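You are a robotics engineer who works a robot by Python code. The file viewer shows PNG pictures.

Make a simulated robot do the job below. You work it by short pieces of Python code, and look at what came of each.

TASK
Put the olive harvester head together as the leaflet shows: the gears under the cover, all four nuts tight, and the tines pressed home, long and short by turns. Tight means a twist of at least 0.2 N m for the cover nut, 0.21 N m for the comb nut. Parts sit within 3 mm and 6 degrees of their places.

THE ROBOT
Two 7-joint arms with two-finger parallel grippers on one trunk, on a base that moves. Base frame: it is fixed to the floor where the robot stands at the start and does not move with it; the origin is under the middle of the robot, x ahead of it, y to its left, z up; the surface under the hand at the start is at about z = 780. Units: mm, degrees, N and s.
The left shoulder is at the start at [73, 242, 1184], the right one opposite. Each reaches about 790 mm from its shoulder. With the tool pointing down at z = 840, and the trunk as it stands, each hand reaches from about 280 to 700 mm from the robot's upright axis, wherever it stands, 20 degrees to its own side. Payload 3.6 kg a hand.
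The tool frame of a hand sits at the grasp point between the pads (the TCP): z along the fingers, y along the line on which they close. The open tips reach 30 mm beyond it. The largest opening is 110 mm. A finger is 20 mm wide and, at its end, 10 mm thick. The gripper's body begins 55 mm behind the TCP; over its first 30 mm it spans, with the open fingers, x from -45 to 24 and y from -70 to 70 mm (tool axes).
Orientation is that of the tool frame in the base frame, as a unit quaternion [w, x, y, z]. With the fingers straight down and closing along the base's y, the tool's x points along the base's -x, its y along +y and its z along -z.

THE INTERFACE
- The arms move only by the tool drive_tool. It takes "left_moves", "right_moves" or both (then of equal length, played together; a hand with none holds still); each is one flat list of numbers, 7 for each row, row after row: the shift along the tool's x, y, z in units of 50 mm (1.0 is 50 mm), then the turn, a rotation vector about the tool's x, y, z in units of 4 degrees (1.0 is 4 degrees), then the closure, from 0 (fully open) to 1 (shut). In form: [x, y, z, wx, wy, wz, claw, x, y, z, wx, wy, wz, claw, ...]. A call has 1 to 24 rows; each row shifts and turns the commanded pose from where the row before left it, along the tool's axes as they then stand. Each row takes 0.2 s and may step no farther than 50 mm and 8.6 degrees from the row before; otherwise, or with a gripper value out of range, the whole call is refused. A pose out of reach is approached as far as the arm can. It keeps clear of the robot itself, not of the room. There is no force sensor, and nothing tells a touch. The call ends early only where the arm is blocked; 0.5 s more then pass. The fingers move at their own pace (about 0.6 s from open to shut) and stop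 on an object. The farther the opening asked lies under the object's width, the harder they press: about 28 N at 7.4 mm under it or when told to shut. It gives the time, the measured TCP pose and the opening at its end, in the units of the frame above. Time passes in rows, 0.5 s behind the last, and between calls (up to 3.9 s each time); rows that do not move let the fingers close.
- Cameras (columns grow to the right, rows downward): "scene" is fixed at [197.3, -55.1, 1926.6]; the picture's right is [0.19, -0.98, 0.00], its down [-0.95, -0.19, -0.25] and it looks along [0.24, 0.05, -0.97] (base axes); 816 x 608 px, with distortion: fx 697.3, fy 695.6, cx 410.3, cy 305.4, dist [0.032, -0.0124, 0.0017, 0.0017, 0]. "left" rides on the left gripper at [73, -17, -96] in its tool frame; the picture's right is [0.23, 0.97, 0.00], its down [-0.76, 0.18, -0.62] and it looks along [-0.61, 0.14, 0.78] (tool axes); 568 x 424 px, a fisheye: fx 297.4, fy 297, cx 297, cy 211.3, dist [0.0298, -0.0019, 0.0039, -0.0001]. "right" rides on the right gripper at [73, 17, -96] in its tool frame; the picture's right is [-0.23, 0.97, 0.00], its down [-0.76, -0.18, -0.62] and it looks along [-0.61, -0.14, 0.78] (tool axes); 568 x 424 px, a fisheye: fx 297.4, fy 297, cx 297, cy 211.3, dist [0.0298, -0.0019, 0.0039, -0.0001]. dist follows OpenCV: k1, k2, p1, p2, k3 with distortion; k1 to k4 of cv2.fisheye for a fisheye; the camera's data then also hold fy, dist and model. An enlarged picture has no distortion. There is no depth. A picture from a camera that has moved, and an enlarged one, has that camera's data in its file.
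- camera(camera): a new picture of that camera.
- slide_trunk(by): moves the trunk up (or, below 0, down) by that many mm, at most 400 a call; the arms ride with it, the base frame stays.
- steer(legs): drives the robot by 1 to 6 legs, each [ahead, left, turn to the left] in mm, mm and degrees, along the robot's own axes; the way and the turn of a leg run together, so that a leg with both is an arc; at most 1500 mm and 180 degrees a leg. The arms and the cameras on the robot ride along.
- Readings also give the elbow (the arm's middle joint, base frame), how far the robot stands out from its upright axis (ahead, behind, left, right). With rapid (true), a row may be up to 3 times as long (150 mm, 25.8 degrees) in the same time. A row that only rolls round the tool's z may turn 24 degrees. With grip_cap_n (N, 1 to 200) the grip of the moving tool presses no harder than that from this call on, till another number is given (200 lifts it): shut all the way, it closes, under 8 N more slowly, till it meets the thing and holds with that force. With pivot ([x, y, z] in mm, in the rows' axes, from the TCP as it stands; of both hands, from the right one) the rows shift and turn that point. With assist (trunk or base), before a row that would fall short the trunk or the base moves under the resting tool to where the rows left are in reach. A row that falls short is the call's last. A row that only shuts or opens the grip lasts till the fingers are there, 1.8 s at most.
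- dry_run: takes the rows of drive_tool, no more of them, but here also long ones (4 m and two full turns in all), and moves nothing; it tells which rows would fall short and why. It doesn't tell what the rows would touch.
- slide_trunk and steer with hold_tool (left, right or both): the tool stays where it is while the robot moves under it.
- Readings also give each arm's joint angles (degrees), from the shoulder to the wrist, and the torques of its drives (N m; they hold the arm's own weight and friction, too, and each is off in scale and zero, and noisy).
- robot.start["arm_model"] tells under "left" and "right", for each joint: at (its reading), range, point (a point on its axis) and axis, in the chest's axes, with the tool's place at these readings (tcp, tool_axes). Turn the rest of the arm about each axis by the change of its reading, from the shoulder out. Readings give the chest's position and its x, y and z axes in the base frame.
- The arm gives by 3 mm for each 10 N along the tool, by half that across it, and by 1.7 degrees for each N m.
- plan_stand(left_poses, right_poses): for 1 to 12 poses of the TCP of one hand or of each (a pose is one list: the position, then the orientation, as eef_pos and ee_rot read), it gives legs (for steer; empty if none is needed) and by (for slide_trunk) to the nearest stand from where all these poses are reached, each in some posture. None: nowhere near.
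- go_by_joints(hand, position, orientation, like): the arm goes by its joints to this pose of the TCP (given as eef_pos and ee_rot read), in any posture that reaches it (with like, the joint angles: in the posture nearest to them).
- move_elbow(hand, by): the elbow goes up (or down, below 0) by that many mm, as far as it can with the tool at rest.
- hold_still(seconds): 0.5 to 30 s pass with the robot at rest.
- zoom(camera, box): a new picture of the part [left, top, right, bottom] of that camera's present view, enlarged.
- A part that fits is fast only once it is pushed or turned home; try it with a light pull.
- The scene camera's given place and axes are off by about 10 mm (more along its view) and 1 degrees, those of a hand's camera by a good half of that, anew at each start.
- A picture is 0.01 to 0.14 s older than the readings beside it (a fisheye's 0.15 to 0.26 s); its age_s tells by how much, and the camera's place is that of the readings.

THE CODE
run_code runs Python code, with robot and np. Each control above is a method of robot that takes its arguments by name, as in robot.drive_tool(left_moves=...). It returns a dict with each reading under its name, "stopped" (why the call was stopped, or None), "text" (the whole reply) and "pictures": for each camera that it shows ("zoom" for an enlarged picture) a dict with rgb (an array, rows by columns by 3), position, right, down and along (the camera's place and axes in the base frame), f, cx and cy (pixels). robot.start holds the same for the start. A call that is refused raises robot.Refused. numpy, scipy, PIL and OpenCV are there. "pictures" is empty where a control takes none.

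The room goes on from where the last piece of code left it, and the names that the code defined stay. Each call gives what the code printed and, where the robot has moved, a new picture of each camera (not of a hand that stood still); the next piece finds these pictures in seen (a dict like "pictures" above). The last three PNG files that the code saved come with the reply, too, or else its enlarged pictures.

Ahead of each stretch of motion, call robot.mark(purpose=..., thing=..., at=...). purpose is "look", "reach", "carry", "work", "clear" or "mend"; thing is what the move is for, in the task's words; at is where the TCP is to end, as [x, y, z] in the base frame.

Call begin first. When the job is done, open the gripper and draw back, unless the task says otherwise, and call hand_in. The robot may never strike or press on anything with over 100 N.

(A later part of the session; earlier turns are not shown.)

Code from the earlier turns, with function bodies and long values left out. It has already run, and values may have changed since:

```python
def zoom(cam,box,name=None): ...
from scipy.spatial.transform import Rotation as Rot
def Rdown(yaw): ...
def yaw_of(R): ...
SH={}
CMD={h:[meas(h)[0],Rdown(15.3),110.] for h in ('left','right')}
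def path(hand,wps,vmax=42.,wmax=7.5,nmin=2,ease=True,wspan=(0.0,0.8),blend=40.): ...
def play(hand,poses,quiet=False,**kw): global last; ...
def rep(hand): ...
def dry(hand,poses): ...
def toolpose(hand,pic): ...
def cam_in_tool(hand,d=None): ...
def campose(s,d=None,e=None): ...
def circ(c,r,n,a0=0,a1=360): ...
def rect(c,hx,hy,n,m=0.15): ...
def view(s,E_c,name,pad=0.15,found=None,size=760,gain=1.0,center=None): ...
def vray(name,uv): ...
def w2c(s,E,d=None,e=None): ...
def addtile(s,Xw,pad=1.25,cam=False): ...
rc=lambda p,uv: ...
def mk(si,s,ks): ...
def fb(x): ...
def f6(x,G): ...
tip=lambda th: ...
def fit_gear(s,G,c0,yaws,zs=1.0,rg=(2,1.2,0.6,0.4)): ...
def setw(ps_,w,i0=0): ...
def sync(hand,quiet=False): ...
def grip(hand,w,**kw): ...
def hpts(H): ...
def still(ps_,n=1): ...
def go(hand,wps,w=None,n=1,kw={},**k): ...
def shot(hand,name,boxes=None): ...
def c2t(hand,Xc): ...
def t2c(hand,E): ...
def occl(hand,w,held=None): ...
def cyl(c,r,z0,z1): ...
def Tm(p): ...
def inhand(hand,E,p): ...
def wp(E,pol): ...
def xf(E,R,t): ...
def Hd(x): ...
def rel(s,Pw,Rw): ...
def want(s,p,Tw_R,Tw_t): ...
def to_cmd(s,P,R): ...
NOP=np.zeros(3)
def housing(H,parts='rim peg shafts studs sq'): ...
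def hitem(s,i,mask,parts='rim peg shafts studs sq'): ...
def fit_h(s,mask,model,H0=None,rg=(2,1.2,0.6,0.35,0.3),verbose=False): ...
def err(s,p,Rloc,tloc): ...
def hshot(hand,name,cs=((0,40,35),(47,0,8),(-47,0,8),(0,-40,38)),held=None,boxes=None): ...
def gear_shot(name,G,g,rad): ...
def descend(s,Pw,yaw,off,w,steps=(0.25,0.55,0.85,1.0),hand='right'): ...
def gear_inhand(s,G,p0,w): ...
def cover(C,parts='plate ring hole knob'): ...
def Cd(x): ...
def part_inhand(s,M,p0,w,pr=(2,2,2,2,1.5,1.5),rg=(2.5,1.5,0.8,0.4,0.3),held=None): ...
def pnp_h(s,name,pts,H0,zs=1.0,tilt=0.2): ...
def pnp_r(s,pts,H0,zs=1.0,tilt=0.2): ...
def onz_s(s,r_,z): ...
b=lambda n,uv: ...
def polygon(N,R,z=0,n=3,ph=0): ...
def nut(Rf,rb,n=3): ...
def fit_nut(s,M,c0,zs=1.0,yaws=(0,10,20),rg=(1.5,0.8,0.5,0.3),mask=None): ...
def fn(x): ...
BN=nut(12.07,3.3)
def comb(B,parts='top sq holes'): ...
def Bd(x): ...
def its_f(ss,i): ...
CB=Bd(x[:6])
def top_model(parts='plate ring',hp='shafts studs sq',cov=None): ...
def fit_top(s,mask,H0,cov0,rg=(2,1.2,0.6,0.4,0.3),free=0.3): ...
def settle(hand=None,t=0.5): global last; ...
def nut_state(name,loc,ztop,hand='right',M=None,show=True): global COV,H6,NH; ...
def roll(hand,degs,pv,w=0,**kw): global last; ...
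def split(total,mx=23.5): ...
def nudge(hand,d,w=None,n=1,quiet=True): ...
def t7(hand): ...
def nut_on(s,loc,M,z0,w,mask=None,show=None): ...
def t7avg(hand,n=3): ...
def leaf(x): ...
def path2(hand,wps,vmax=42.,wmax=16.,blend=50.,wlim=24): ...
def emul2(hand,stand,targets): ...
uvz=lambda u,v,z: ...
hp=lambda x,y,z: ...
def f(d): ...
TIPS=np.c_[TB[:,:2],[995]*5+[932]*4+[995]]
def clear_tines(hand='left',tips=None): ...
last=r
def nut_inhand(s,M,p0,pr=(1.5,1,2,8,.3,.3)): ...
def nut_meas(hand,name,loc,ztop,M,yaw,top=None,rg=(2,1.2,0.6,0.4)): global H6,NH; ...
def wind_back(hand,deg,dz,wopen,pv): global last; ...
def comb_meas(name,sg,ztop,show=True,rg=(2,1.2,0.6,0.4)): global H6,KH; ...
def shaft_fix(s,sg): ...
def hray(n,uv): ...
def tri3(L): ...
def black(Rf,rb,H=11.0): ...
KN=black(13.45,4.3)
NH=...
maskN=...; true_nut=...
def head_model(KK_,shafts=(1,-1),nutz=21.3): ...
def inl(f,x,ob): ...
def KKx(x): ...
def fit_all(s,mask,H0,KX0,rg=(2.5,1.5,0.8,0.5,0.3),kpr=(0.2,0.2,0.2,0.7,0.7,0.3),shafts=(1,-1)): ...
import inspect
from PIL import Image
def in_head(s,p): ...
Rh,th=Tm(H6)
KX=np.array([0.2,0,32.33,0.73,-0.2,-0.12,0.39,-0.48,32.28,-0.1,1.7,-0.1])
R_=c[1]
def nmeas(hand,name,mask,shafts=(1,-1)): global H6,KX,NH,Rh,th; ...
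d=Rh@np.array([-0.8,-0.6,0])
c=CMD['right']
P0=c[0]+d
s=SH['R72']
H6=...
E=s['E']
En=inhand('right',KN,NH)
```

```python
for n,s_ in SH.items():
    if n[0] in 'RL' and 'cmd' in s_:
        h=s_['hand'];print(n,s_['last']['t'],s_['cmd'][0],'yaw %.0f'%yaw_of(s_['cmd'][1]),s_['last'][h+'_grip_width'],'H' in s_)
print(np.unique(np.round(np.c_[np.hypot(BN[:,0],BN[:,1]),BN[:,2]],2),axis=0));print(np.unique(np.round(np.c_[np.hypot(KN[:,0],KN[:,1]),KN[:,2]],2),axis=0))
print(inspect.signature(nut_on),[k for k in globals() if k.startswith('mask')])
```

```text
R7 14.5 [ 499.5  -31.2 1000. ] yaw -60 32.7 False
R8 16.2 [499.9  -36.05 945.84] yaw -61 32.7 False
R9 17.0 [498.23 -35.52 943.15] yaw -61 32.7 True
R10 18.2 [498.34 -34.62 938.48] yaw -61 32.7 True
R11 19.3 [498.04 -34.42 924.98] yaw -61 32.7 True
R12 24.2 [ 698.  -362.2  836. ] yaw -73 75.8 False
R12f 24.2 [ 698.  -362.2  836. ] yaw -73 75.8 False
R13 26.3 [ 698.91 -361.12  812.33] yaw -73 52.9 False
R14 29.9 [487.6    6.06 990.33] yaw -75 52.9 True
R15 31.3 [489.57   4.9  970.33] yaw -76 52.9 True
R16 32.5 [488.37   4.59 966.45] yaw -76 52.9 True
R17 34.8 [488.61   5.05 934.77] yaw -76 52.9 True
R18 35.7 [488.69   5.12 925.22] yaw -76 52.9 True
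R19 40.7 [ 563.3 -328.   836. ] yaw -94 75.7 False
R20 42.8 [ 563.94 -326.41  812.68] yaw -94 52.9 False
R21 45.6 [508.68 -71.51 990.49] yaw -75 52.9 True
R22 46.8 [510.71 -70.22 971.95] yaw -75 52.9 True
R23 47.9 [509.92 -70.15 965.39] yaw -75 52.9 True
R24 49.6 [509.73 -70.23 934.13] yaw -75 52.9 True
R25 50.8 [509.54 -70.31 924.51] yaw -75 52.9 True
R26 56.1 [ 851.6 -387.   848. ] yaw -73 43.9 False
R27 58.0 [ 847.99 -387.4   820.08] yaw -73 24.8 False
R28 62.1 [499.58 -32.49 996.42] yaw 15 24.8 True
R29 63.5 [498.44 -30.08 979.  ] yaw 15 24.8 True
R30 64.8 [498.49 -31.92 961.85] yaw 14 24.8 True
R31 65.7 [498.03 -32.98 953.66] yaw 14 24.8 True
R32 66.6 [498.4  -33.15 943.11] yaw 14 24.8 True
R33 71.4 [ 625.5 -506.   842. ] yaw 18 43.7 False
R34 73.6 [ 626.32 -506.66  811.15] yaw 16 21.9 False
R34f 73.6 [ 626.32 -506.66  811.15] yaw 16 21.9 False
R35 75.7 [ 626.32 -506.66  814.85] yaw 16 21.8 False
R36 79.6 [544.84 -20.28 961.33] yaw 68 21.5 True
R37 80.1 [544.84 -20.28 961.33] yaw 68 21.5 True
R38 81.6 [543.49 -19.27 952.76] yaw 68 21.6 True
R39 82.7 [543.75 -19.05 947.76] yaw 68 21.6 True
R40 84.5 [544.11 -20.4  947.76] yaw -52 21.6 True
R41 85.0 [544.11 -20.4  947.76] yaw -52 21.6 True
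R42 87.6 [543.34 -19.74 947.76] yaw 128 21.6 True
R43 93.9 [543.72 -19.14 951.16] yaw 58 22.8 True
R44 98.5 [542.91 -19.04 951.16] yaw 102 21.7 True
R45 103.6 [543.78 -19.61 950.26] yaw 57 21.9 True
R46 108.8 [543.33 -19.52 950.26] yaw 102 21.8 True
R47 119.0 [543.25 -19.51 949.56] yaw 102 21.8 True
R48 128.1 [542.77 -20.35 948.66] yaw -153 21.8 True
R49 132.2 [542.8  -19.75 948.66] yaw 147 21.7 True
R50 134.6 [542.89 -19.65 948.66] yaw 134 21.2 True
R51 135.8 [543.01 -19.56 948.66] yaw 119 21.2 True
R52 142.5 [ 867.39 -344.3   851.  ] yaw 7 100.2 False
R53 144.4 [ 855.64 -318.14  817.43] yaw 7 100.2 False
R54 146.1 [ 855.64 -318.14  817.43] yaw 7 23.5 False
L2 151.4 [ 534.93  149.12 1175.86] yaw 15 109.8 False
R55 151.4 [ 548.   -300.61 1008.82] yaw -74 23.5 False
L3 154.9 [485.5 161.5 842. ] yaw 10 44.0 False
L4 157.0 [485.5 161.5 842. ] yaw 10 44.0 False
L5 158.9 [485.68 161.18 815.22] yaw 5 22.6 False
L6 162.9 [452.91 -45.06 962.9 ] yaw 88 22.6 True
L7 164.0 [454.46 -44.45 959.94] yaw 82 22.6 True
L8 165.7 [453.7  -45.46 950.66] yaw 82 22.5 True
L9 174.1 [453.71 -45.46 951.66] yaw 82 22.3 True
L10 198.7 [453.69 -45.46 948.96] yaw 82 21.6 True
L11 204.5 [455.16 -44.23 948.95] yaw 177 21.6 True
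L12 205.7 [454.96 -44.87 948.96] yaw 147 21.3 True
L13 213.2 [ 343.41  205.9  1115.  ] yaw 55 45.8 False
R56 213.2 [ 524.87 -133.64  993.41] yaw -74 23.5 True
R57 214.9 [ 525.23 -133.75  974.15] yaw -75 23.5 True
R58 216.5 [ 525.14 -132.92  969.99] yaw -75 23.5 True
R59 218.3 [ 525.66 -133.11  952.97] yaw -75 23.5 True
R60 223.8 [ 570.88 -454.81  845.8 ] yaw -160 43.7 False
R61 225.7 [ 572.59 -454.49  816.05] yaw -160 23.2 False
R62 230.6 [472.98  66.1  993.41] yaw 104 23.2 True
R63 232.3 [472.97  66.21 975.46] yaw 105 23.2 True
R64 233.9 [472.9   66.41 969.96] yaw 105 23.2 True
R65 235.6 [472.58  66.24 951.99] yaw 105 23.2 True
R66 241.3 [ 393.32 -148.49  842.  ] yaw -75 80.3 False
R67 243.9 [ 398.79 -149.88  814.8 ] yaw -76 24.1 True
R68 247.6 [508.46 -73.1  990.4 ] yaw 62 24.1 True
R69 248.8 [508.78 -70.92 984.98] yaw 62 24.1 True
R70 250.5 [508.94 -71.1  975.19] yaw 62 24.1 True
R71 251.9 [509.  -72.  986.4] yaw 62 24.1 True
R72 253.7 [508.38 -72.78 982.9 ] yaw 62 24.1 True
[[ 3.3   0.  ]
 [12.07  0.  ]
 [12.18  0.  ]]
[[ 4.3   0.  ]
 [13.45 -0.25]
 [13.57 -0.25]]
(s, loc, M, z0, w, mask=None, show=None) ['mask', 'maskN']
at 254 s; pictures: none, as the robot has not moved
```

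```python
for n,p0 in [('R37',None),('R38',None),('R39',None),('R40',None),('R42',None),('R44',None),('R46',None),('R51',None),('L6',None),('L7',None),('L8',None),('L9',None),('L10',None)]:
    s_=SH[n];Rh_,th_=Tm(s_['H']);P,R=toolpose(s_['hand'],s_['base'])
    best=None
    for z0 in (17,19,21,23):
        for x0 in (-1.5,0,1.5):
            import io,contextlib
            with contextlib.redirect_stdout(io.StringIO()) as f_:
                try: p=nut_inhand(s_,BN,np.array([x0,0,z0,0,0,0.]))
                except Exception as e: continue
            t=f_.getvalue().split('score')[1].strip().split('/');sc=float(t[0])
            if best is None or sc>best[0]: best=(sc,p,t)
    print(n,best[1][:4],best[2],in_head(s_,best[1])[0])
```

```text
R37 [ 0.59 -0.16 21.2   6.76] ['28', '41'] [48.41 -1.29 34.28]
R38 [ 0.56 -0.14 21.38  8.05] ['26', '41'] [47.04  0.07 24.99]
R39 [ 1.75  0.1  19.5  28.92] ['28', '42'] [46.12 -0.74 26.92]
R40 [ 1.01 -0.12 20.57  6.44] ['30', '41'] [48.18  0.16 26.69]
R42 [ 0.98 -0.09 20.53  7.58] ['33', '41'] [47.16 -0.26 25.11]
R44 [ 0.59  0.21 18.44 19.07] ['33', '41'] [46.64 -1.39 25.97]
R46 [ 0.79 -0.1  19.95  7.08] ['33', '41'] [47.03 -0.3  23.31]
R51 [ 0.1  -0.04 20.26 23.6 ] ['34', '40'] [47.23 -0.46 22.45]
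L6 [-0.13 -0.11 20.31 20.66] ['40', '44'] [-48.8   -0.81  35.98]
L7 [-0.05 -0.14 20.22 20.54] ['40', '45'] [-46.37   0.23  33.02]
L8 [-0.27 -0.05 20.33 -8.82] ['41', '44'] [-47.27  -0.47  25.82]
L9 [-1.32 -0.07 20.32 33.42] ['39', '44'] [-47.24  -0.6   25.03]
L10 [-0.18 -0.27 19.03 12.02] ['38', '42'] [-47.41  -1.48  23.65]
at 254 s; pictures: none, as the robot has not moved
```

```python
d=Rh@np.array([0.15,-1.2,0]);d[2]=0
P0=CMD['right'][0].copy()
play('right',[(P0+d*a+[0,0,0.5],R_,0) for a in (0.35,0.7,1.0)],quiet=True);settle('right')
def nmeas(hand,name,mask,shafts=(1,-1)):
    global H6,KX,NH,Rh,th
    s=hshot(hand,name,held=circ((0,0,20.5),16,8));NH=nut_inhand(s,KN,NH)
    with contextlib.redirect_stdout(io.StringIO()): H6,_=fit_all(s,mask,H6,KX,shafts=shafts,rg=(4,2.5,1.5))
    H6,KX_=fit_all(s,mask,H6,KX,shafts=shafts);Rh,th=Tm(H6);q,a=in_head(s,true_nut(hand,NH));print('cmd',s['cmd'][0],'nut top in head',q,a);return s,q
s,q=nmeas('right','R73',maskN)
view(s,inhand('right',KN,NH),'v2',size=600,gain=1.6,pad=0.6)
```

```text
right t 254.9 P [508.1 -73.6 985. ] yaw 62.1 dP [-0.72  0.31  1.6 ] dR [-0.1   0.29 -0.06] w 24.1 J [117.9, 7.6, -111.7, 98.9, -96.2, 82.0, -166.1] T [15.31, 0.72, 8.61, -1.74, -0.07, -0.04, 0.13] ch [151.9, -181.9, 1179.9]
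nut in hand [-2.04  0.13 20.65  8.79  0.02 -0.01] score 32/41
R73 head [498.22 -33.8  905.98  14.61   0.05   0.4 ] sd [0.05 0.07 0.1 ] inl 174/187 
   combs [ 0.19 -0.   32.35  0.76 -0.19 -0.19  0.35 -0.54 32.29 -0.14  1.68 -0.17]
cmd [508.82 -73.91 983.4 ] nut top in head [ -0.35 -40.87  57.33] [-0.17  0.05 47.72]
at 255 s; pictures: scene, v2.png
```

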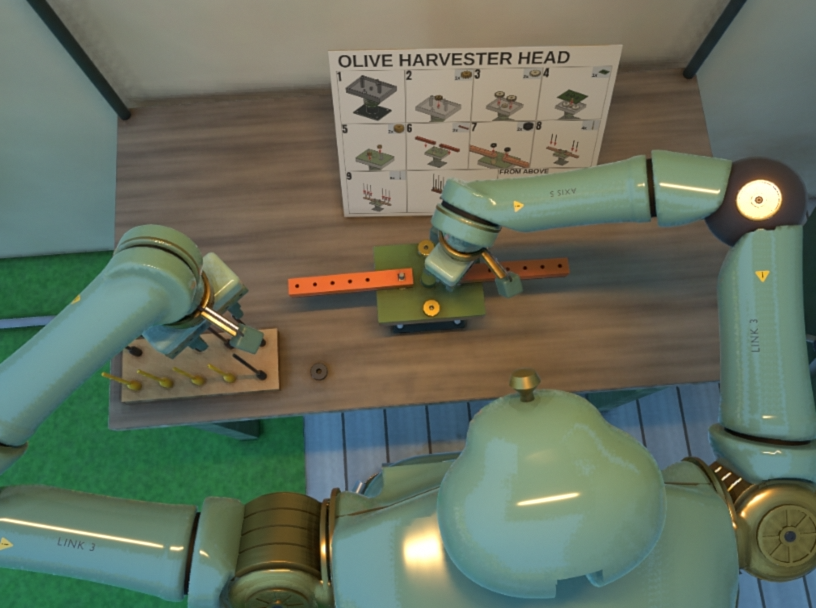

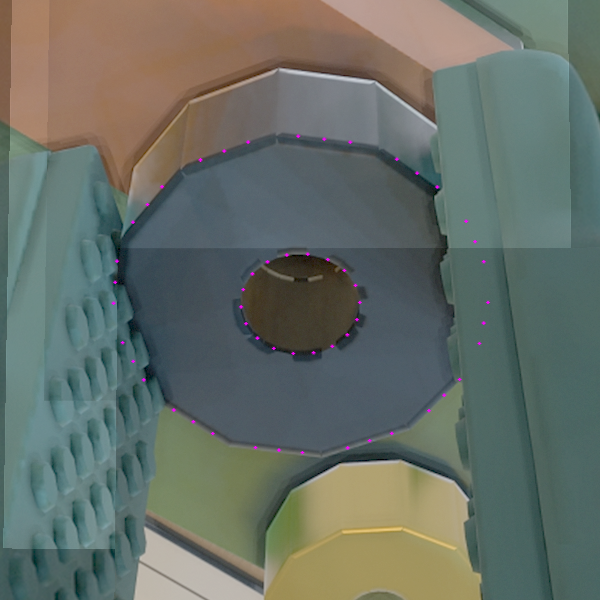

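```python
d=Rh@np.array([0.25,0.25,0]);d[2]=0
P0=CMD['right'][0].copy()+d
play('right',[(P0+[0,0,-z],R_,0) for z in (2.5,4.5,6)],quiet=True);settle('right')
s,q=nmeas('right','R74',maskN)
view(s,inhand('right',KN,NH),'v2',size=600,gain=1.6,pad=0.6)
```

```text
right t 256.2 P [506.7 -73.8 980.7] yaw 62.3 dP [-2.3 -0.2  3.3] dR [-0.26  0.33  0.09] w 24.1 J [117.4, 7.5, -112.0, 98.6, -96.4, 81.7, -166.0] T [15.21, 1.29, 7.07, -2.74, -0.68, -0.47, 0.1] ch [151.4, -182.1, 1181.2]
nut in hand [-2.12  0.13 20.83  7.98  0.01  0.01] score 33/41
R74 head [499.1  -34.58 906.68  14.5    0.03   0.37] sd [0.05 0.07 0.1 ] inl 155/164 
   combs [ 0.2  -0.   32.34  0.75 -0.21 -0.16  0.38 -0.54 32.3  -0.11  1.74 -0.16]
cmd [509.  -73.6 977.4] nut top in head [ -0.79 -40.55  53.41] [-0.11  0.23 47.74]
at 256 s; pictures: scene, right, v2.png
```

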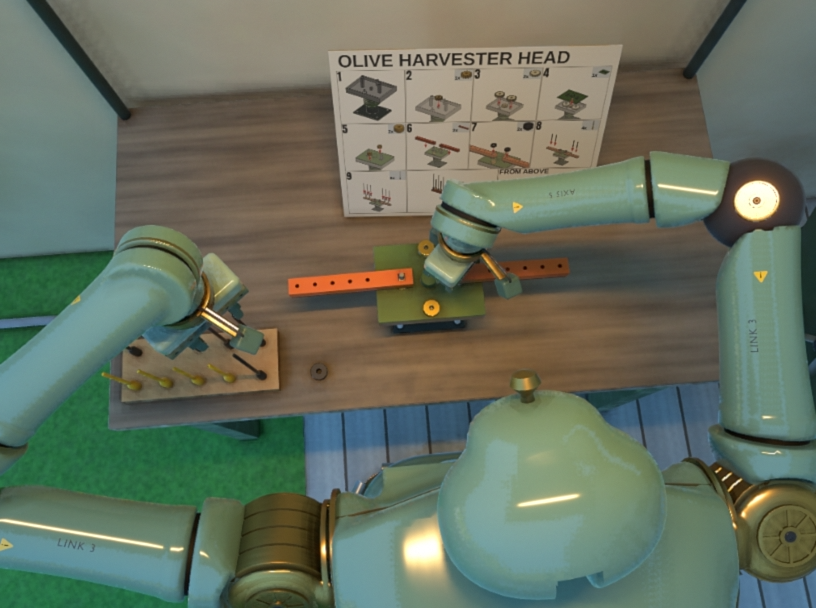

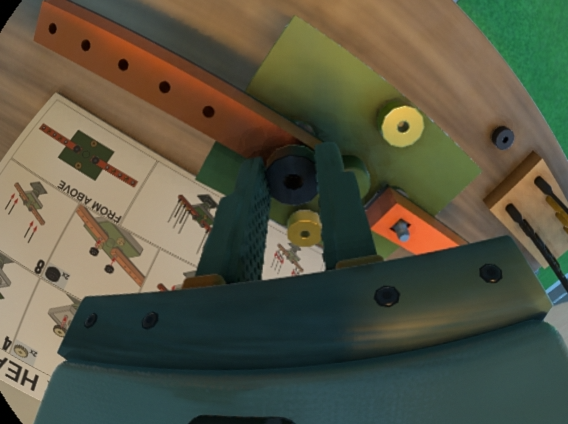

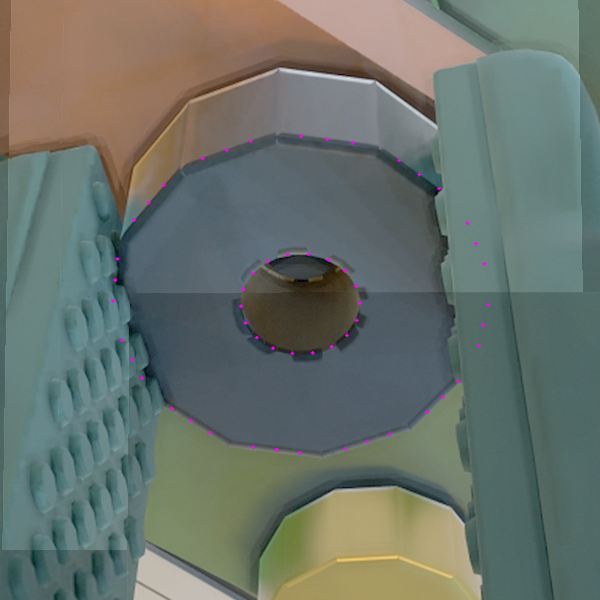

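```python
robot.mark(purpose='work',thing='right comb nut',at=[float(v) for v in CMD['right'][0]])
pv=(-2.0,0.1)
roll('right',split(315),pv);settle('right')
s,q=nmeas('right','R75',maskN)
```

```text
right t 259.6 P [508.6 -73.7 979.5] yaw 107.4 dP [-1.93 -0.03  2.1 ] dR [ 0.04 -0.16  0.24] w 24.1 J [99.8, 11.3, -92.8, 98.7, -122.8, 105.8, 141.6] T [14.46, -0.36, 7.82, -0.55, -0.54, -0.28, 0.13] ch [151.2, -183.2, 1181.9]
right t 260.1 P [508.6 -73.7 979.5] yaw 107.4 dP [-1.93 -0.03  2.1 ] dR [ 0.04 -0.16  0.24] w 24.1 J [99.8, 11.3, -92.8, 98.7, -122.8, 105.8, 141.7] T [14.69, -0.57, 7.71, -0.74, -0.32, -0.39, 0.17] ch [151.2, -183.2, 1181.9]
nut in hand [-2.33  0.02 21.1   8.06  0.01  0.04] score 33/41
R75 head [497.41 -33.84 905.95  14.61   0.05   0.24] sd [0.07 0.13 0.16] inl 96/109 
   combs [ 0.18 -0.   32.33  0.69 -0.19 -0.12  0.29 -0.56 32.31 -0.06  1.45 -0.11]
cmd [510.53 -73.67 977.4 ] nut top in head [ -0.17 -40.85  52.28] [-0.27 -0.11 92.94]
at 260 s; pictures: scene, right, 1427_zoom.png, 1428_zoom.png, 1429_zoom.png
```

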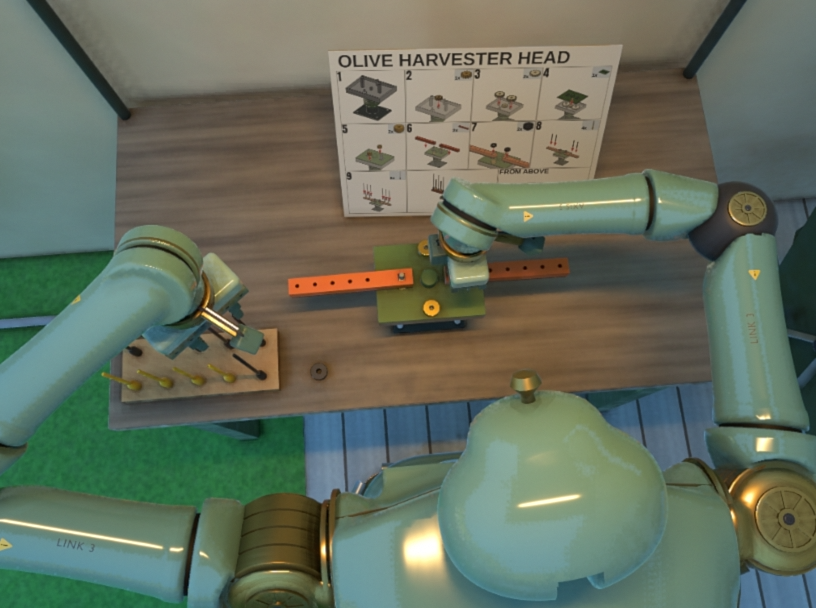

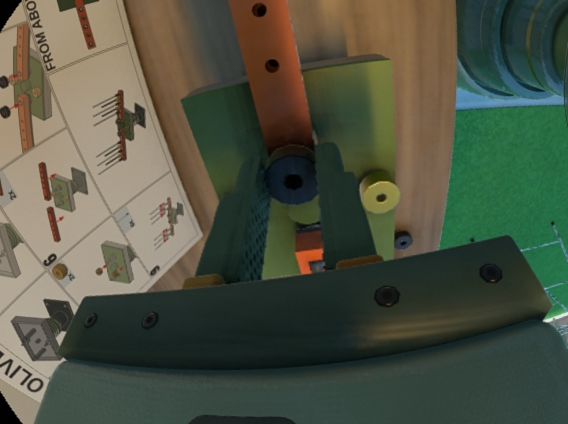

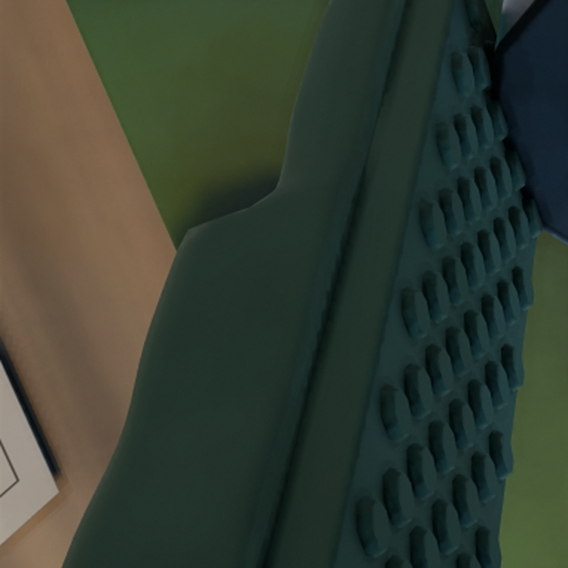

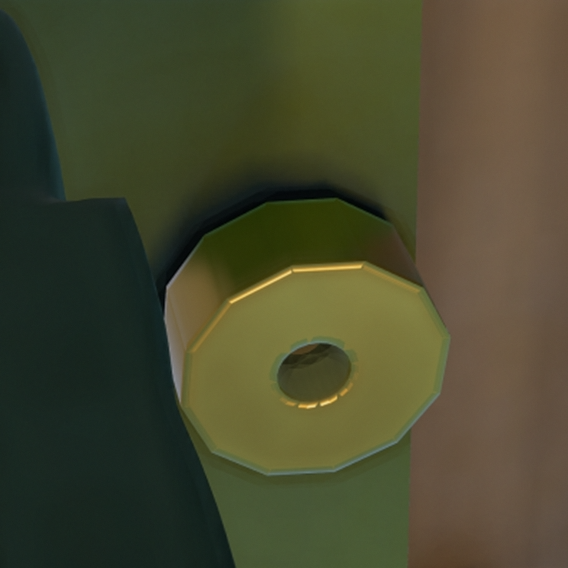

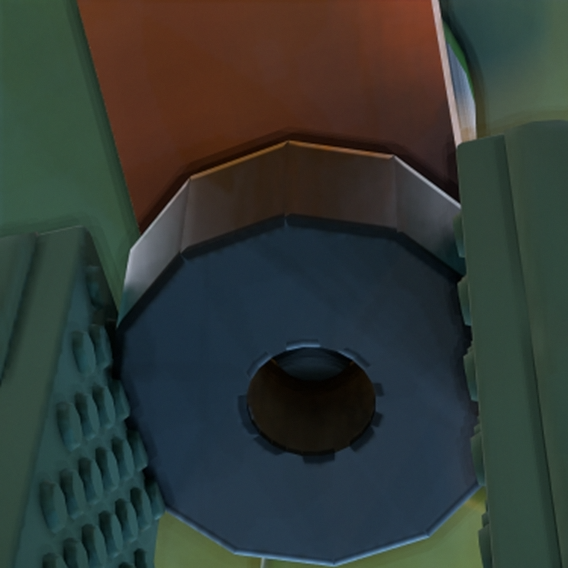

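```python
TOT=315
for k in range(2):
    nudge('right',[0,0,0],w=35);wind_back('right',315,-0.5 if k==0 else -1.1,35,pv)
    roll('right',split(315),pv);TOT+=315
settle('right')
s,q=nmeas('right','R76',maskN);print(TOT)
view(s,inhand('right',KN,NH),'v2',size=600,gain=1.6,pad=0.6)
```

```text
right t 264.8 P [507.5 -73.  976.9] yaw 62.3 dP [-1.5  0.6 -0. ] dR [0.11 0.15 0.09] w 24.0 J [117.1, 7.3, -112.5, 98.7, -96.5, 80.7, -165.6] T [15.64, 1.08, 7.65, -2.28, -0.15, 0.24, 0.2] ch [151.7, -182.7, 1181.8]
right t 268.2 P [507.9 -72.9 977.5] yaw 107.0 dP [-2.63  0.77  0.6 ] dR [ 0.1  -0.07 -0.18] w 24.0 J [100.0, 11.3, -93.6, 98.8, -122.1, 104.4, 143.0] T [17.01, 1.31, 9.81, -0.66, -0.42, 0.18, 0.23] ch [152.0, -182.6, 1181.4]
right t 273.0 P [507.3 -72.1 976.5] yaw 62.2 dP [-1.7  1.5  0.7] dR [-0.02 -0.06 -0.01] w 23.9 J [117.2, 7.1, -112.9, 98.8, -96.4, 80.3, -165.2] T [15.66, 0.87, 8.27, -1.69, 0.12, 0.08, 0.22] ch [152.2, -182.9, 1181.4]
right t 276.4 P [508.9 -72.9 975.6] yaw 107.0 dP [-1.63  0.77 -0.2 ] dR [ 0.1  -0.07 -0.18] w 23.9 J [100.7, 11.2, -94.3, 98.8, -121.2, 103.7, 143.2] T [17.6, 0.78, 10.17, -1.24, -0.52, 0.3, 0.16] ch [151.0, -183.6, 1180.9]
right t 276.9 P [508.9 -72.9 975.6] yaw 106.8 dP [-1.63  0.77 -0.2 ] dR [ 0.1  -0.07 -0.34] w 23.9 J [100.7, 11.2, -94.2, 98.8, -121.2, 103.7, 143.3] T [17.9, 1.03, 9.84, -1.09, -0.44, 0.14, 0.21] ch [151.0, -183.6, 1180.8]
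nut in hand [-0.86  0.15 18.31  7.73  0.02 -0.12] score 31/41
R76 head [500.01 -33.88 906.05  14.54   0.05   0.22] sd [0.07 0.11 0.15] inl 95/105 
   combs [ 0.2   0.   32.33  0.73 -0.2  -0.12  0.36 -0.59 32.32 -0.04  1.4  -0.11]
cmd [510.53 -73.67 975.8 ] nut top in head [ -0.19 -41.14  50.75] [-0.14 -0.   92.46]
945
at 277 s; pictures: scene, right, v2.png
```

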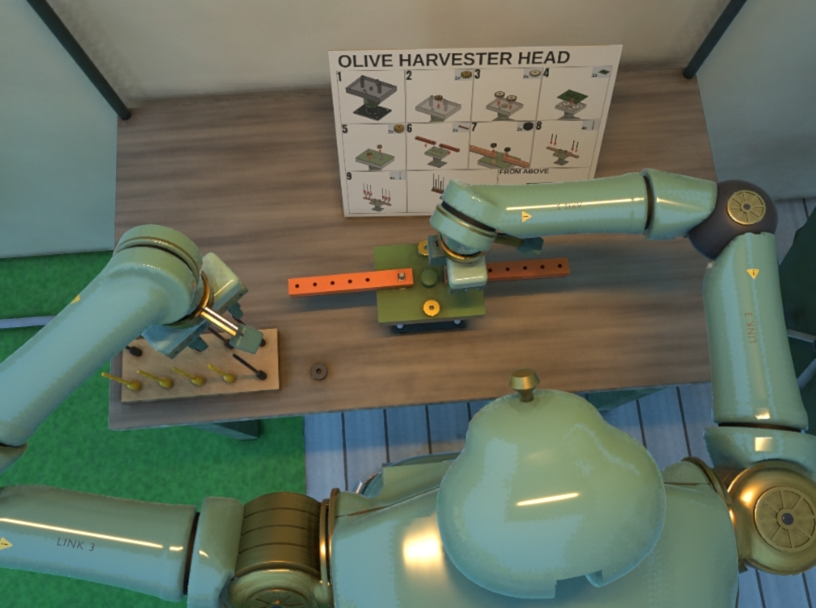

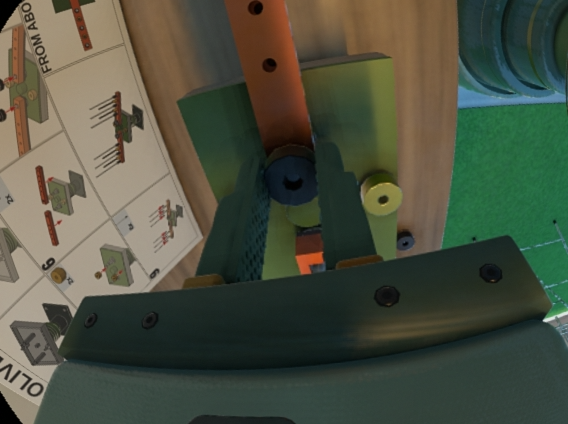

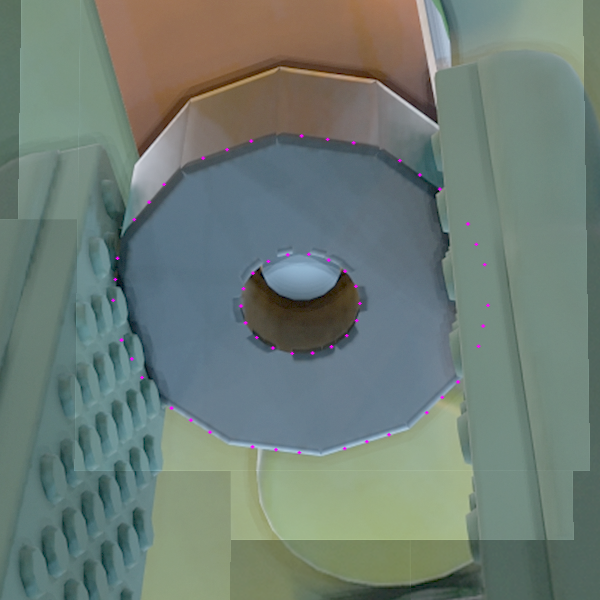

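```python
nudge('right',[0,0,0],w=35);wind_back('right',315,-0.3,35,pv);pv=(-1.0,0.1)
roll('right',split(315),pv);TOT+=315
nudge('right',[0,0,0],w=35);wind_back('right',315,-0.9,35,pv)
roll('right',split(180),pv);TOT+=180;t7avg('right',2)
s,q=nmeas('right','R77',maskN);print(TOT)
view(s,inhand('right',KN,NH),'v2',size=600,gain=1.6,pad=0.6)
```

```text
right t 282.1 P [507.5 -73.8 976.9] yaw 62.4 dP [-1.5 -0.2  1.4] dR [0.02 0.09 0.25] w 24.1 J [117.5, 7.3, -112.8, 99.0, -96.2, 80.3, -165.3] T [14.16, 0.66, 7.72, -1.24, 0.34, 0.17, 0.16] ch [151.1, -183.9, 1180.9]
right t 285.5 P [509.7 -72.  975.5] yaw 106.8 dP [-0.07  1.6   0.  ] dR [-0.22 -0.12 -0.34] w 24.1 J [100.2, 11.2, -94.6, 98.7, -121.6, 103.5, 143.5] T [15.24, -1.12, 9.24, 0.73, 0.76, 0.84, 0.15] ch [152.1, -183.0, 1185.2]
right t 290.3 P [508.4 -73.5 974.4] yaw 62.2 dP [-0.59  0.1  -0.2 ] dR [ 0.08 -0.   -0.01] w 24.0 J [116.9, 7.0, -113.4, 98.8, -96.3, 79.5, -164.9] T [15.33, 0.41, 8.24, -1.34, 0.23, -0.06, 0.19] ch [150.7, -183.6, 1183.9]
right t 292.5 P [508.6 -68.9 974.8] yaw -117.6 dP [-1.15  2.84  0.2 ] dR [ 0.19 -0.2   0.25] w 24.0 J [110.6, 8.7, -106.4, 98.0, -105.9, 88.1, 13.2] T [15.16, 0.7, 8.31, -0.33, 0.83, 1.08, 0.24] ch [151.1, -183.0, 1183.8]
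T7 [0.24, 0.23] mean 0.23 w 24.0
nut in hand [-1.6   0.21 19.54  7.22  0.01  0.04] score 32/42
R77 head [499.69 -32.62 905.92  14.6   -0.18  -0.01] sd [0.07 0.05 0.1 ] inl 171/208 
   combs [ 0.01  0.22 32.42 -0.07 -1.68 -0.18  0.39 -0.27 32.29 -0.37  0.48 -0.08]
cmd [509.75 -71.74 974.6 ] nut top in head [  1.16 -39.8   49.06] [   0.37    0.42 -132.2 ]
1440
at 293 s; pictures: scene, right, v2.png
```

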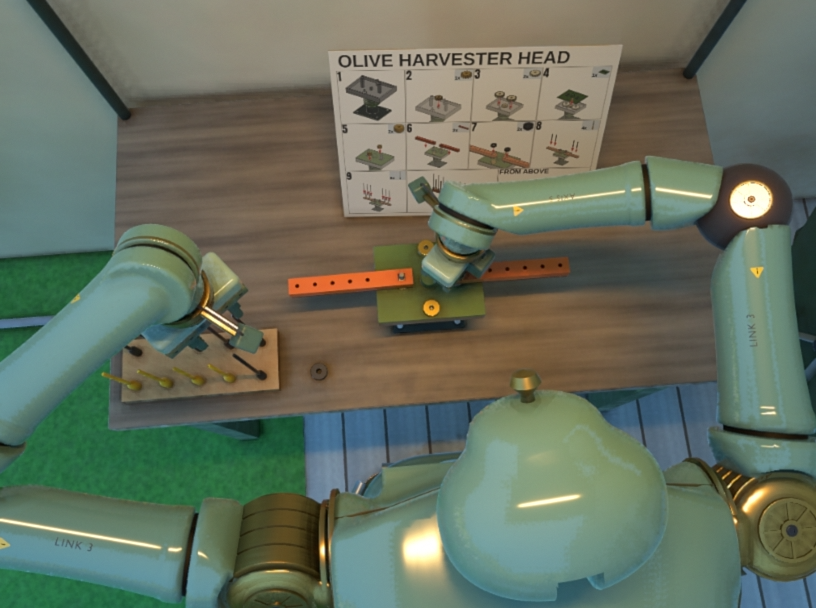

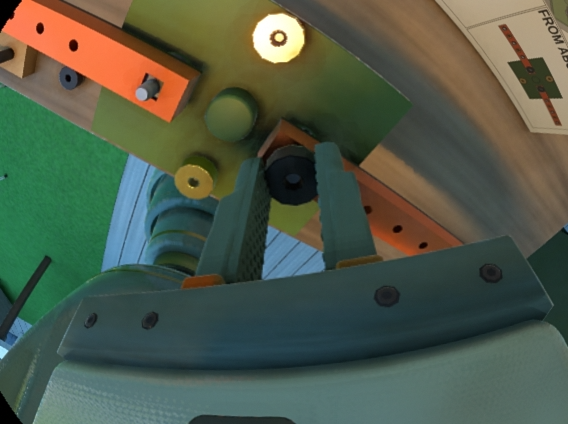

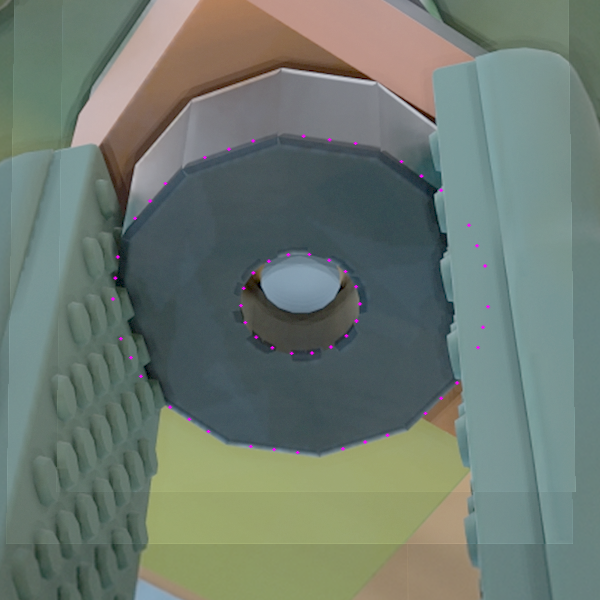

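```python
for d in (45,30):
    roll('right',split(d),pv);TOT+=d;v=t7avg('right',2)
    if v>0.5: break
print(TOT)
```

```text
right t 294.0 P [510.  -69.7 976.2] yaw -162.5 dP [-0.3   2.58  1.6 ] dR [ 0.05 -0.27  0.32] w 24.0 J [108.4, 9.8, -102.9, 98.3, -109.8, 92.7, 56.7] T [14.64, -0.33, 9.21, -0.44, 0.84, 0.57, 0.37] ch [151.8, -181.6, 1180.1]
T7 [0.37, 0.38] mean 0.38 w 24.0
right t 295.5 P [509.9 -73.1 973.7] yaw 167.4 dP [-0.47 -0.3  -0.9 ] dR [ 0.02 -0.28  0.2 ] w 24.0 J [106.5, 10.3, -100.7, 98.4, -112.7, 95.5, 85.8] T [14.61, 0.29, 9.29, 0.06, 0.99, 0.66, 0.52] ch [151.8, -181.8, 1180.1]
T7 [0.52, 0.37] mean 0.45 w 24.0
1515
at 296 s; pictures: scene, right
```

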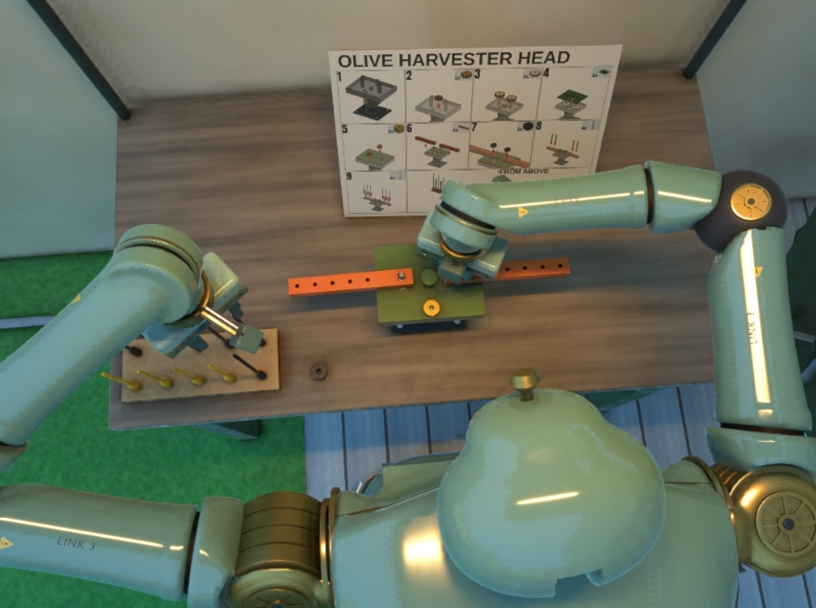

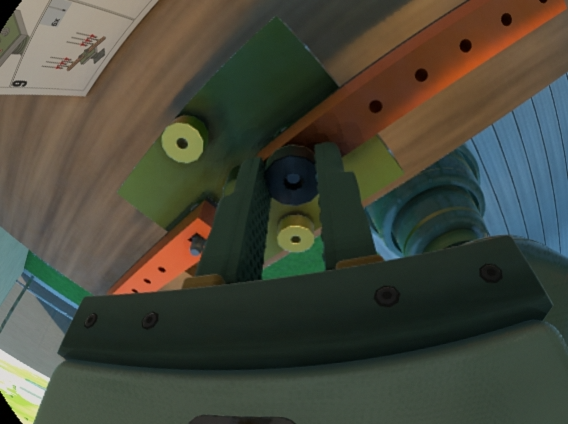

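```python
roll('right',split(25),pv);TOT+=25;v=t7avg('right',3)
s,q=nmeas('right','R78',maskN);print(TOT)
view(s,inhand('right',KN,NH),'v2',size=600,gain=1.6,pad=0.6)
```

```text
right t 296.7 P [510.2 -72.7 975.1] yaw 142.9 dP [-0.02  0.51  0.5 ] dR [ 0.04 -0.16  0.74] w 24.0 J [104.6, 10.7, -98.6, 98.6, -115.5, 98.1, 109.6] T [15.22, -1.35, 8.98, -0.29, 0.84, 0.54, 0.59] ch [152.5, -183.4, 1180.3]
T7 [0.59, 0.33, 0.34] mean 0.42 w 24.0
nut in hand [-1.61  0.09 19.75  7.86 -0.04  0.02] score 33/41
R78 head [500.25 -33.04 907.14  14.39  -0.42  -0.06] sd [0.06 0.12 0.16] inl 117/124 
   combs [ 0.2  -0.   32.33  0.73 -0.2  -0.12  0.45 -0.32 32.33 -0.65  0.56 -0.08]
cmd [510.22 -73.21 974.6 ] nut top in head [  0.7  -41.66  48.91] [  0.27  -0.63 128.12]
1540
at 298 s; pictures: scene, right, v2.png
```

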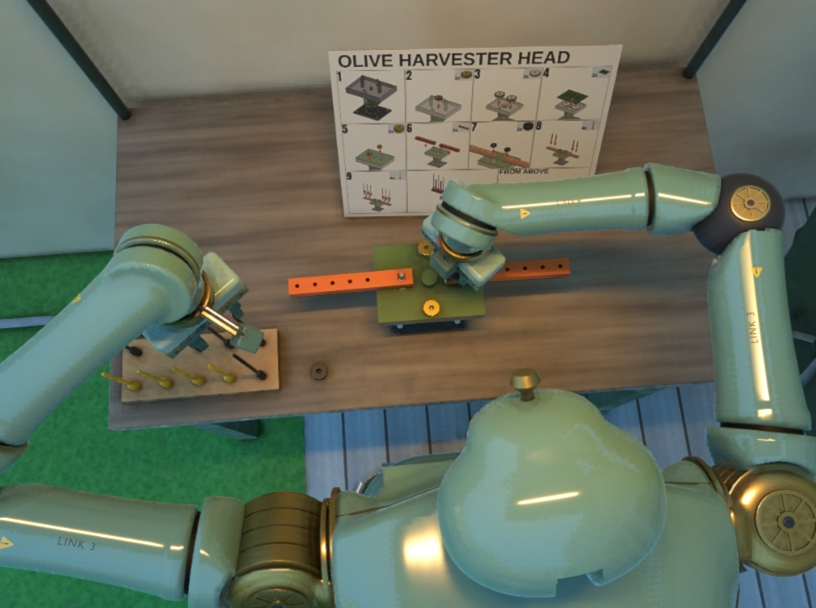

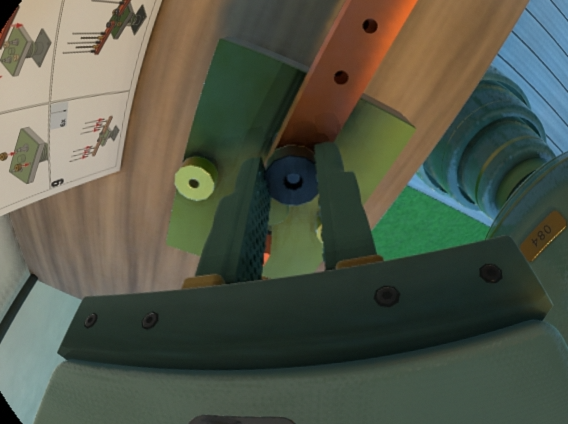

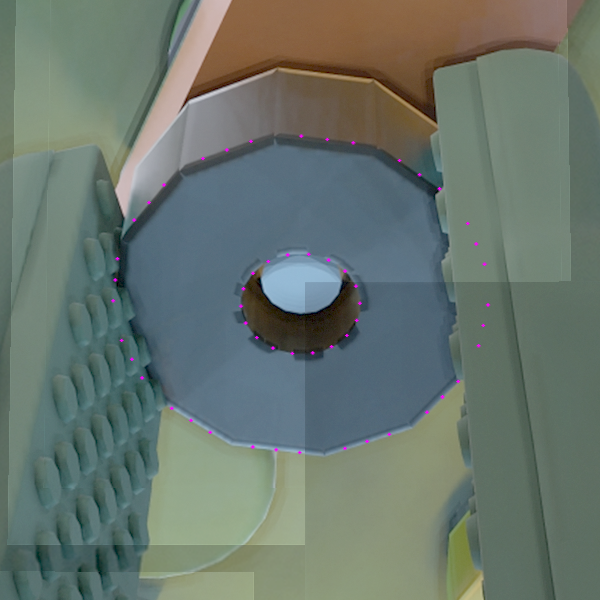

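```python
H6=np.array([499,-33,906.2,14.5,0,0]);Rh,th=Tm(H6)
def rows_of(hand,ps_):
    P,R,_=CMD[hand];rows=[]
    for P2,R2,w in ps_:
        rows+=list(R.inv().apply(np.array(P2)-P)/50)+list(np.degrees((R.inv()*R2).as_rotvec())/4)+[float(np.clip(1-w/110,0,1))];P,R=np.array(P2,float),R2
    return [float(v) for v in rows]
def play2(pl,pr,**kw):
    global last
    n=max(len(pl),len(pr));pl=list(pl)+[pl[-1]]*(n-len(pl));pr=list(pr)+[pr[-1]]*(n-len(pr))
    for i in range(0,n,24):
        a,b=pl[i:i+24],pr[i:i+24]
        last=robot.drive_tool(left_moves=rows_of('left',a),right_moves=rows_of('right',b),**kw)
        CMD['left']=[np.array(a[-1][0],float),a[-1][1],a[-1][2]];CMD['right']=[np.array(b[-1][0],float),b[-1][1],b[-1][2]]
        if last['stopped']: print('STOPPED',last['stopped']);break
    rep('left');rep('right')
def park_pose(cam,az,tilt):
    Rp=Rdown(14.5+90+az)*Rot.from_euler('y',-tilt,degrees=True)
    return hp(*cam)-Rp.apply(cam_in_tool('right')[1]),Rp
PP,RP=park_pose((190,-220,170),43,38);print(PP,RP.as_matrix(),Rh.T@(PP-th))
c=CMD['right']
pr=path('right',[(c[0]+[0,0,55],None,40),(PP,RP,0)]);print(len(pr));print(dry('right',pr))
NL=np.array([350.3,120.5,795.])
pl=path('left',[(np.r_[NL[:2],1075],60,46),(np.r_[NL[:2],930],60,44)]);print(len(pl));print(dry('left',pl))
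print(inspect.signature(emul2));print(TIPS)
```

```text
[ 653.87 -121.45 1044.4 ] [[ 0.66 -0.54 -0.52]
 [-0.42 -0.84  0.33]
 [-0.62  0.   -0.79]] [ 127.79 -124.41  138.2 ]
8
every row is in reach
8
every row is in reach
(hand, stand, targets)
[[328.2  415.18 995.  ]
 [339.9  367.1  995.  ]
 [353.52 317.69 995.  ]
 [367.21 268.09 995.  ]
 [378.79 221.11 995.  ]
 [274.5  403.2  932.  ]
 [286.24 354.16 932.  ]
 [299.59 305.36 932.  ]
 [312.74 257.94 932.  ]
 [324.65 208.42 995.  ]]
at 298 s; pictures: scene
```

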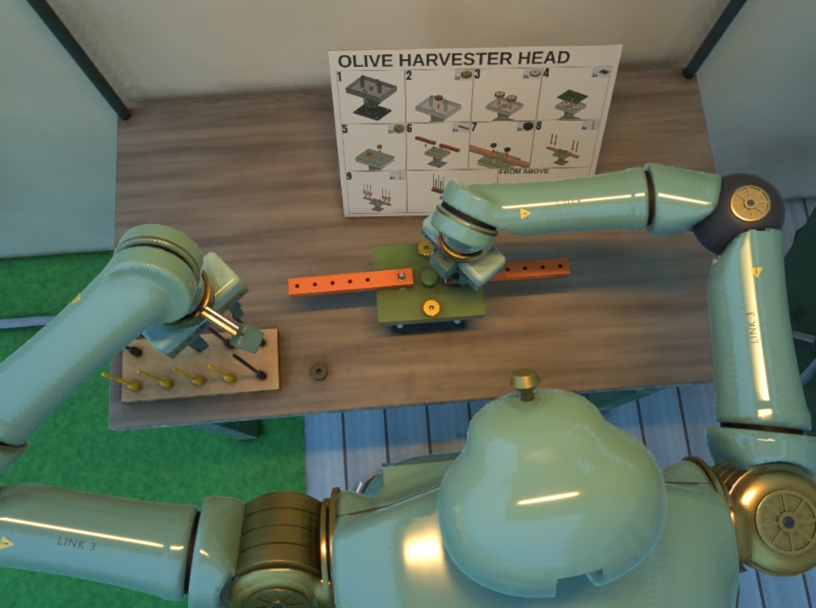

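```python
robot.mark(purpose='clear',thing='right comb nut',at=[float(v) for v in PP])
nudge('right',[0,0,0],w=40)
c=CMD['right']
pr=path('right',[(c[0]+[0,0,55],None,40),(PP,RP,0)])
robot.mark(purpose='reach',thing='left comb nut',at=[350.3,120.5,815])
play2(pl,pr);settle();clear_tines()
s=shot('left','L14')
```

```text
left t 300.4 P [348.1 122.2 930. ] yaw 59.8 dP [-2.2  1.7  0. ] dR [ 0.16 -0.04 -0.16] w 44.5 J [115.2, 60.7, -124.4, 140.4, 104.1, -84.7, 148.2] T [7.3, -1.99, 3.58, 1.72, -0.13, 0.14, -0.09] ch [150.6, -182.6, 1186.5]
right t 300.4 P [ 652.6 -119.7 1044.4] yaw 147.3 dP [-1.27  1.75 -0.  ] dR [-0.08  0.21 -0.01] w 0.0 J [100.5, 15.8, -92.2, 50.9, -88.2, 116.0, 45.7] T [20.2, -1.0, 7.11, -0.09, 0.68, 0.37, 0.07] ch [150.6, -182.6, 1186.5]
elbow [ 202.7  353.1 1218.9] wrist [ 348.36  121.88 1119.5 ] forearm axis to tips 148.65008705771095 9
at 301 s; pictures: scene, right, left, 1521_zoom.png, 1522_zoom.png, 1523_zoom.png
```

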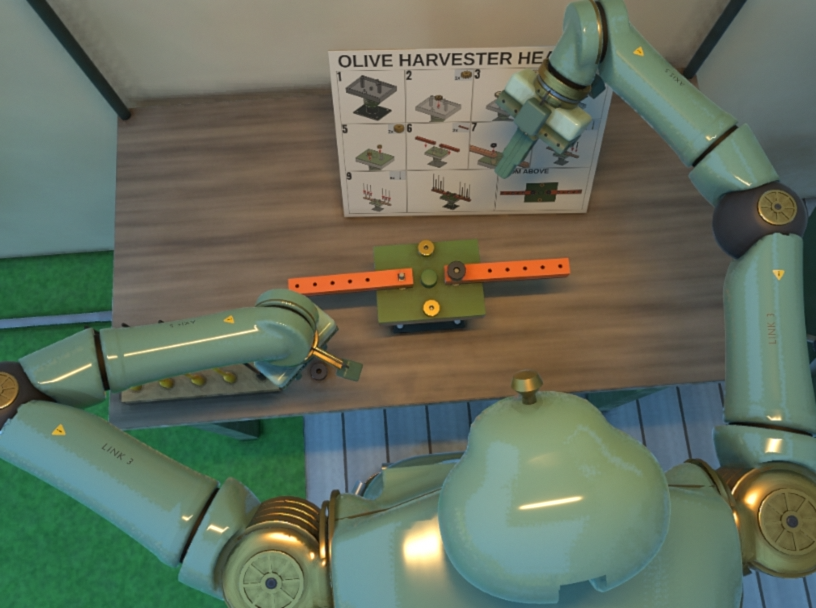

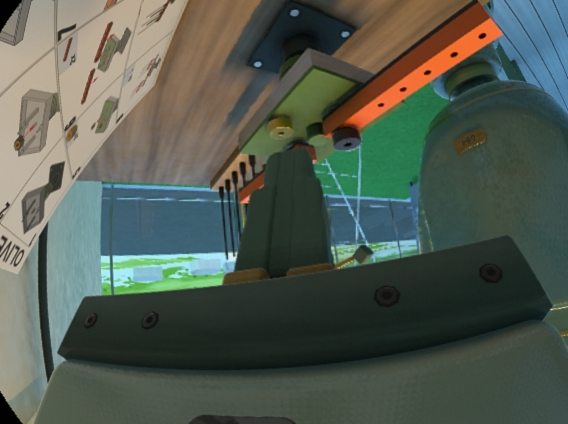

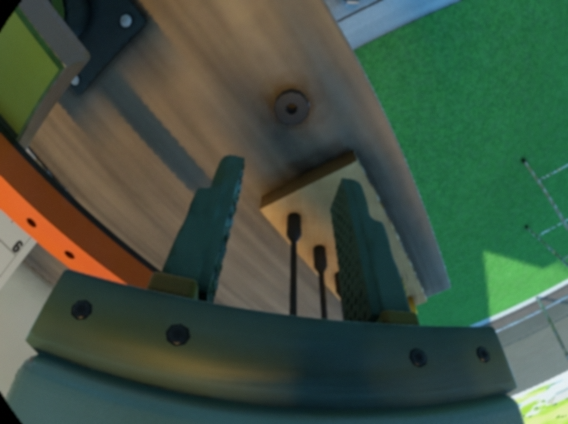

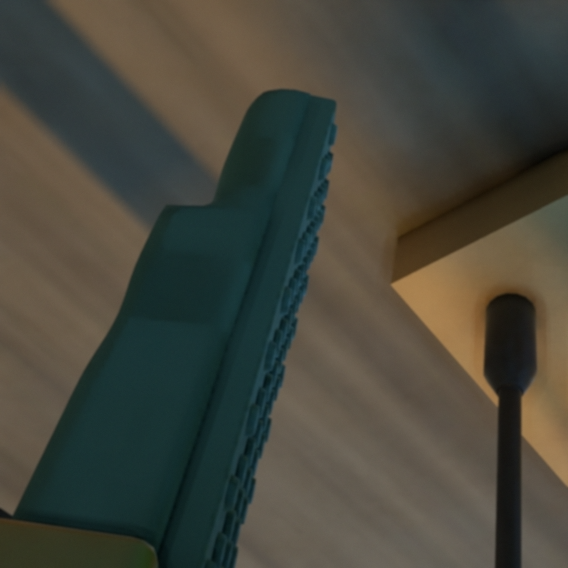

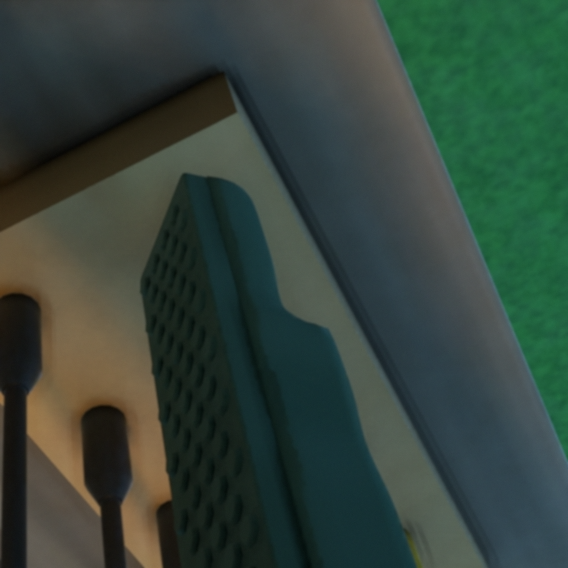

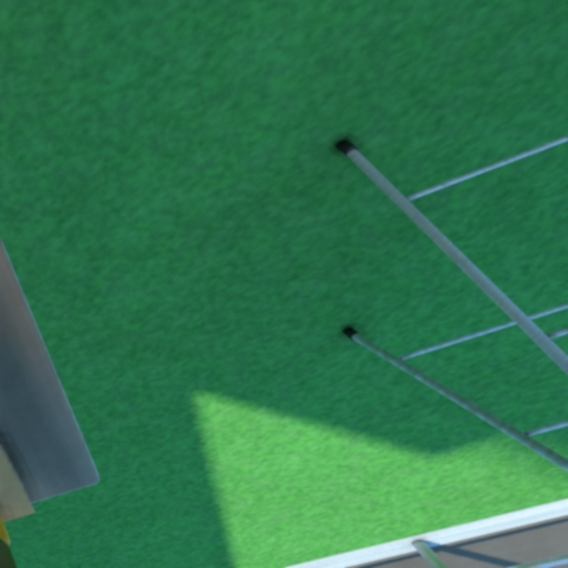

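```python
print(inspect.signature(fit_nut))
s=SH['L14']
Pn=onz_s(s,(291.5,108),795) if False else None
def ray_w(s,uv):
    R_,t_=campose(s);d=unproj_c(s['base'],np.array([uv],float))[0] if 'unproj_c' in globals() else None
    return t_,R_@d
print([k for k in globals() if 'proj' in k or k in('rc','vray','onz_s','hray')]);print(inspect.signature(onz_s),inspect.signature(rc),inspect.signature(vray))
E=w2c(s,xf(KN,np.eye(3),NL));addtile(s,xf(circ((0,0,0),18,8),np.eye(3),NL));view(s,E,'v1',size=700,pad=0.8,gain=1.3)
```

```text
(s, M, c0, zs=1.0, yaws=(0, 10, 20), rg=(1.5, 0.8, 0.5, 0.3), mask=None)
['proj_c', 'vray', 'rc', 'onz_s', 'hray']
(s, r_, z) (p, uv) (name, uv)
at 301 s; pictures: v1.png
```

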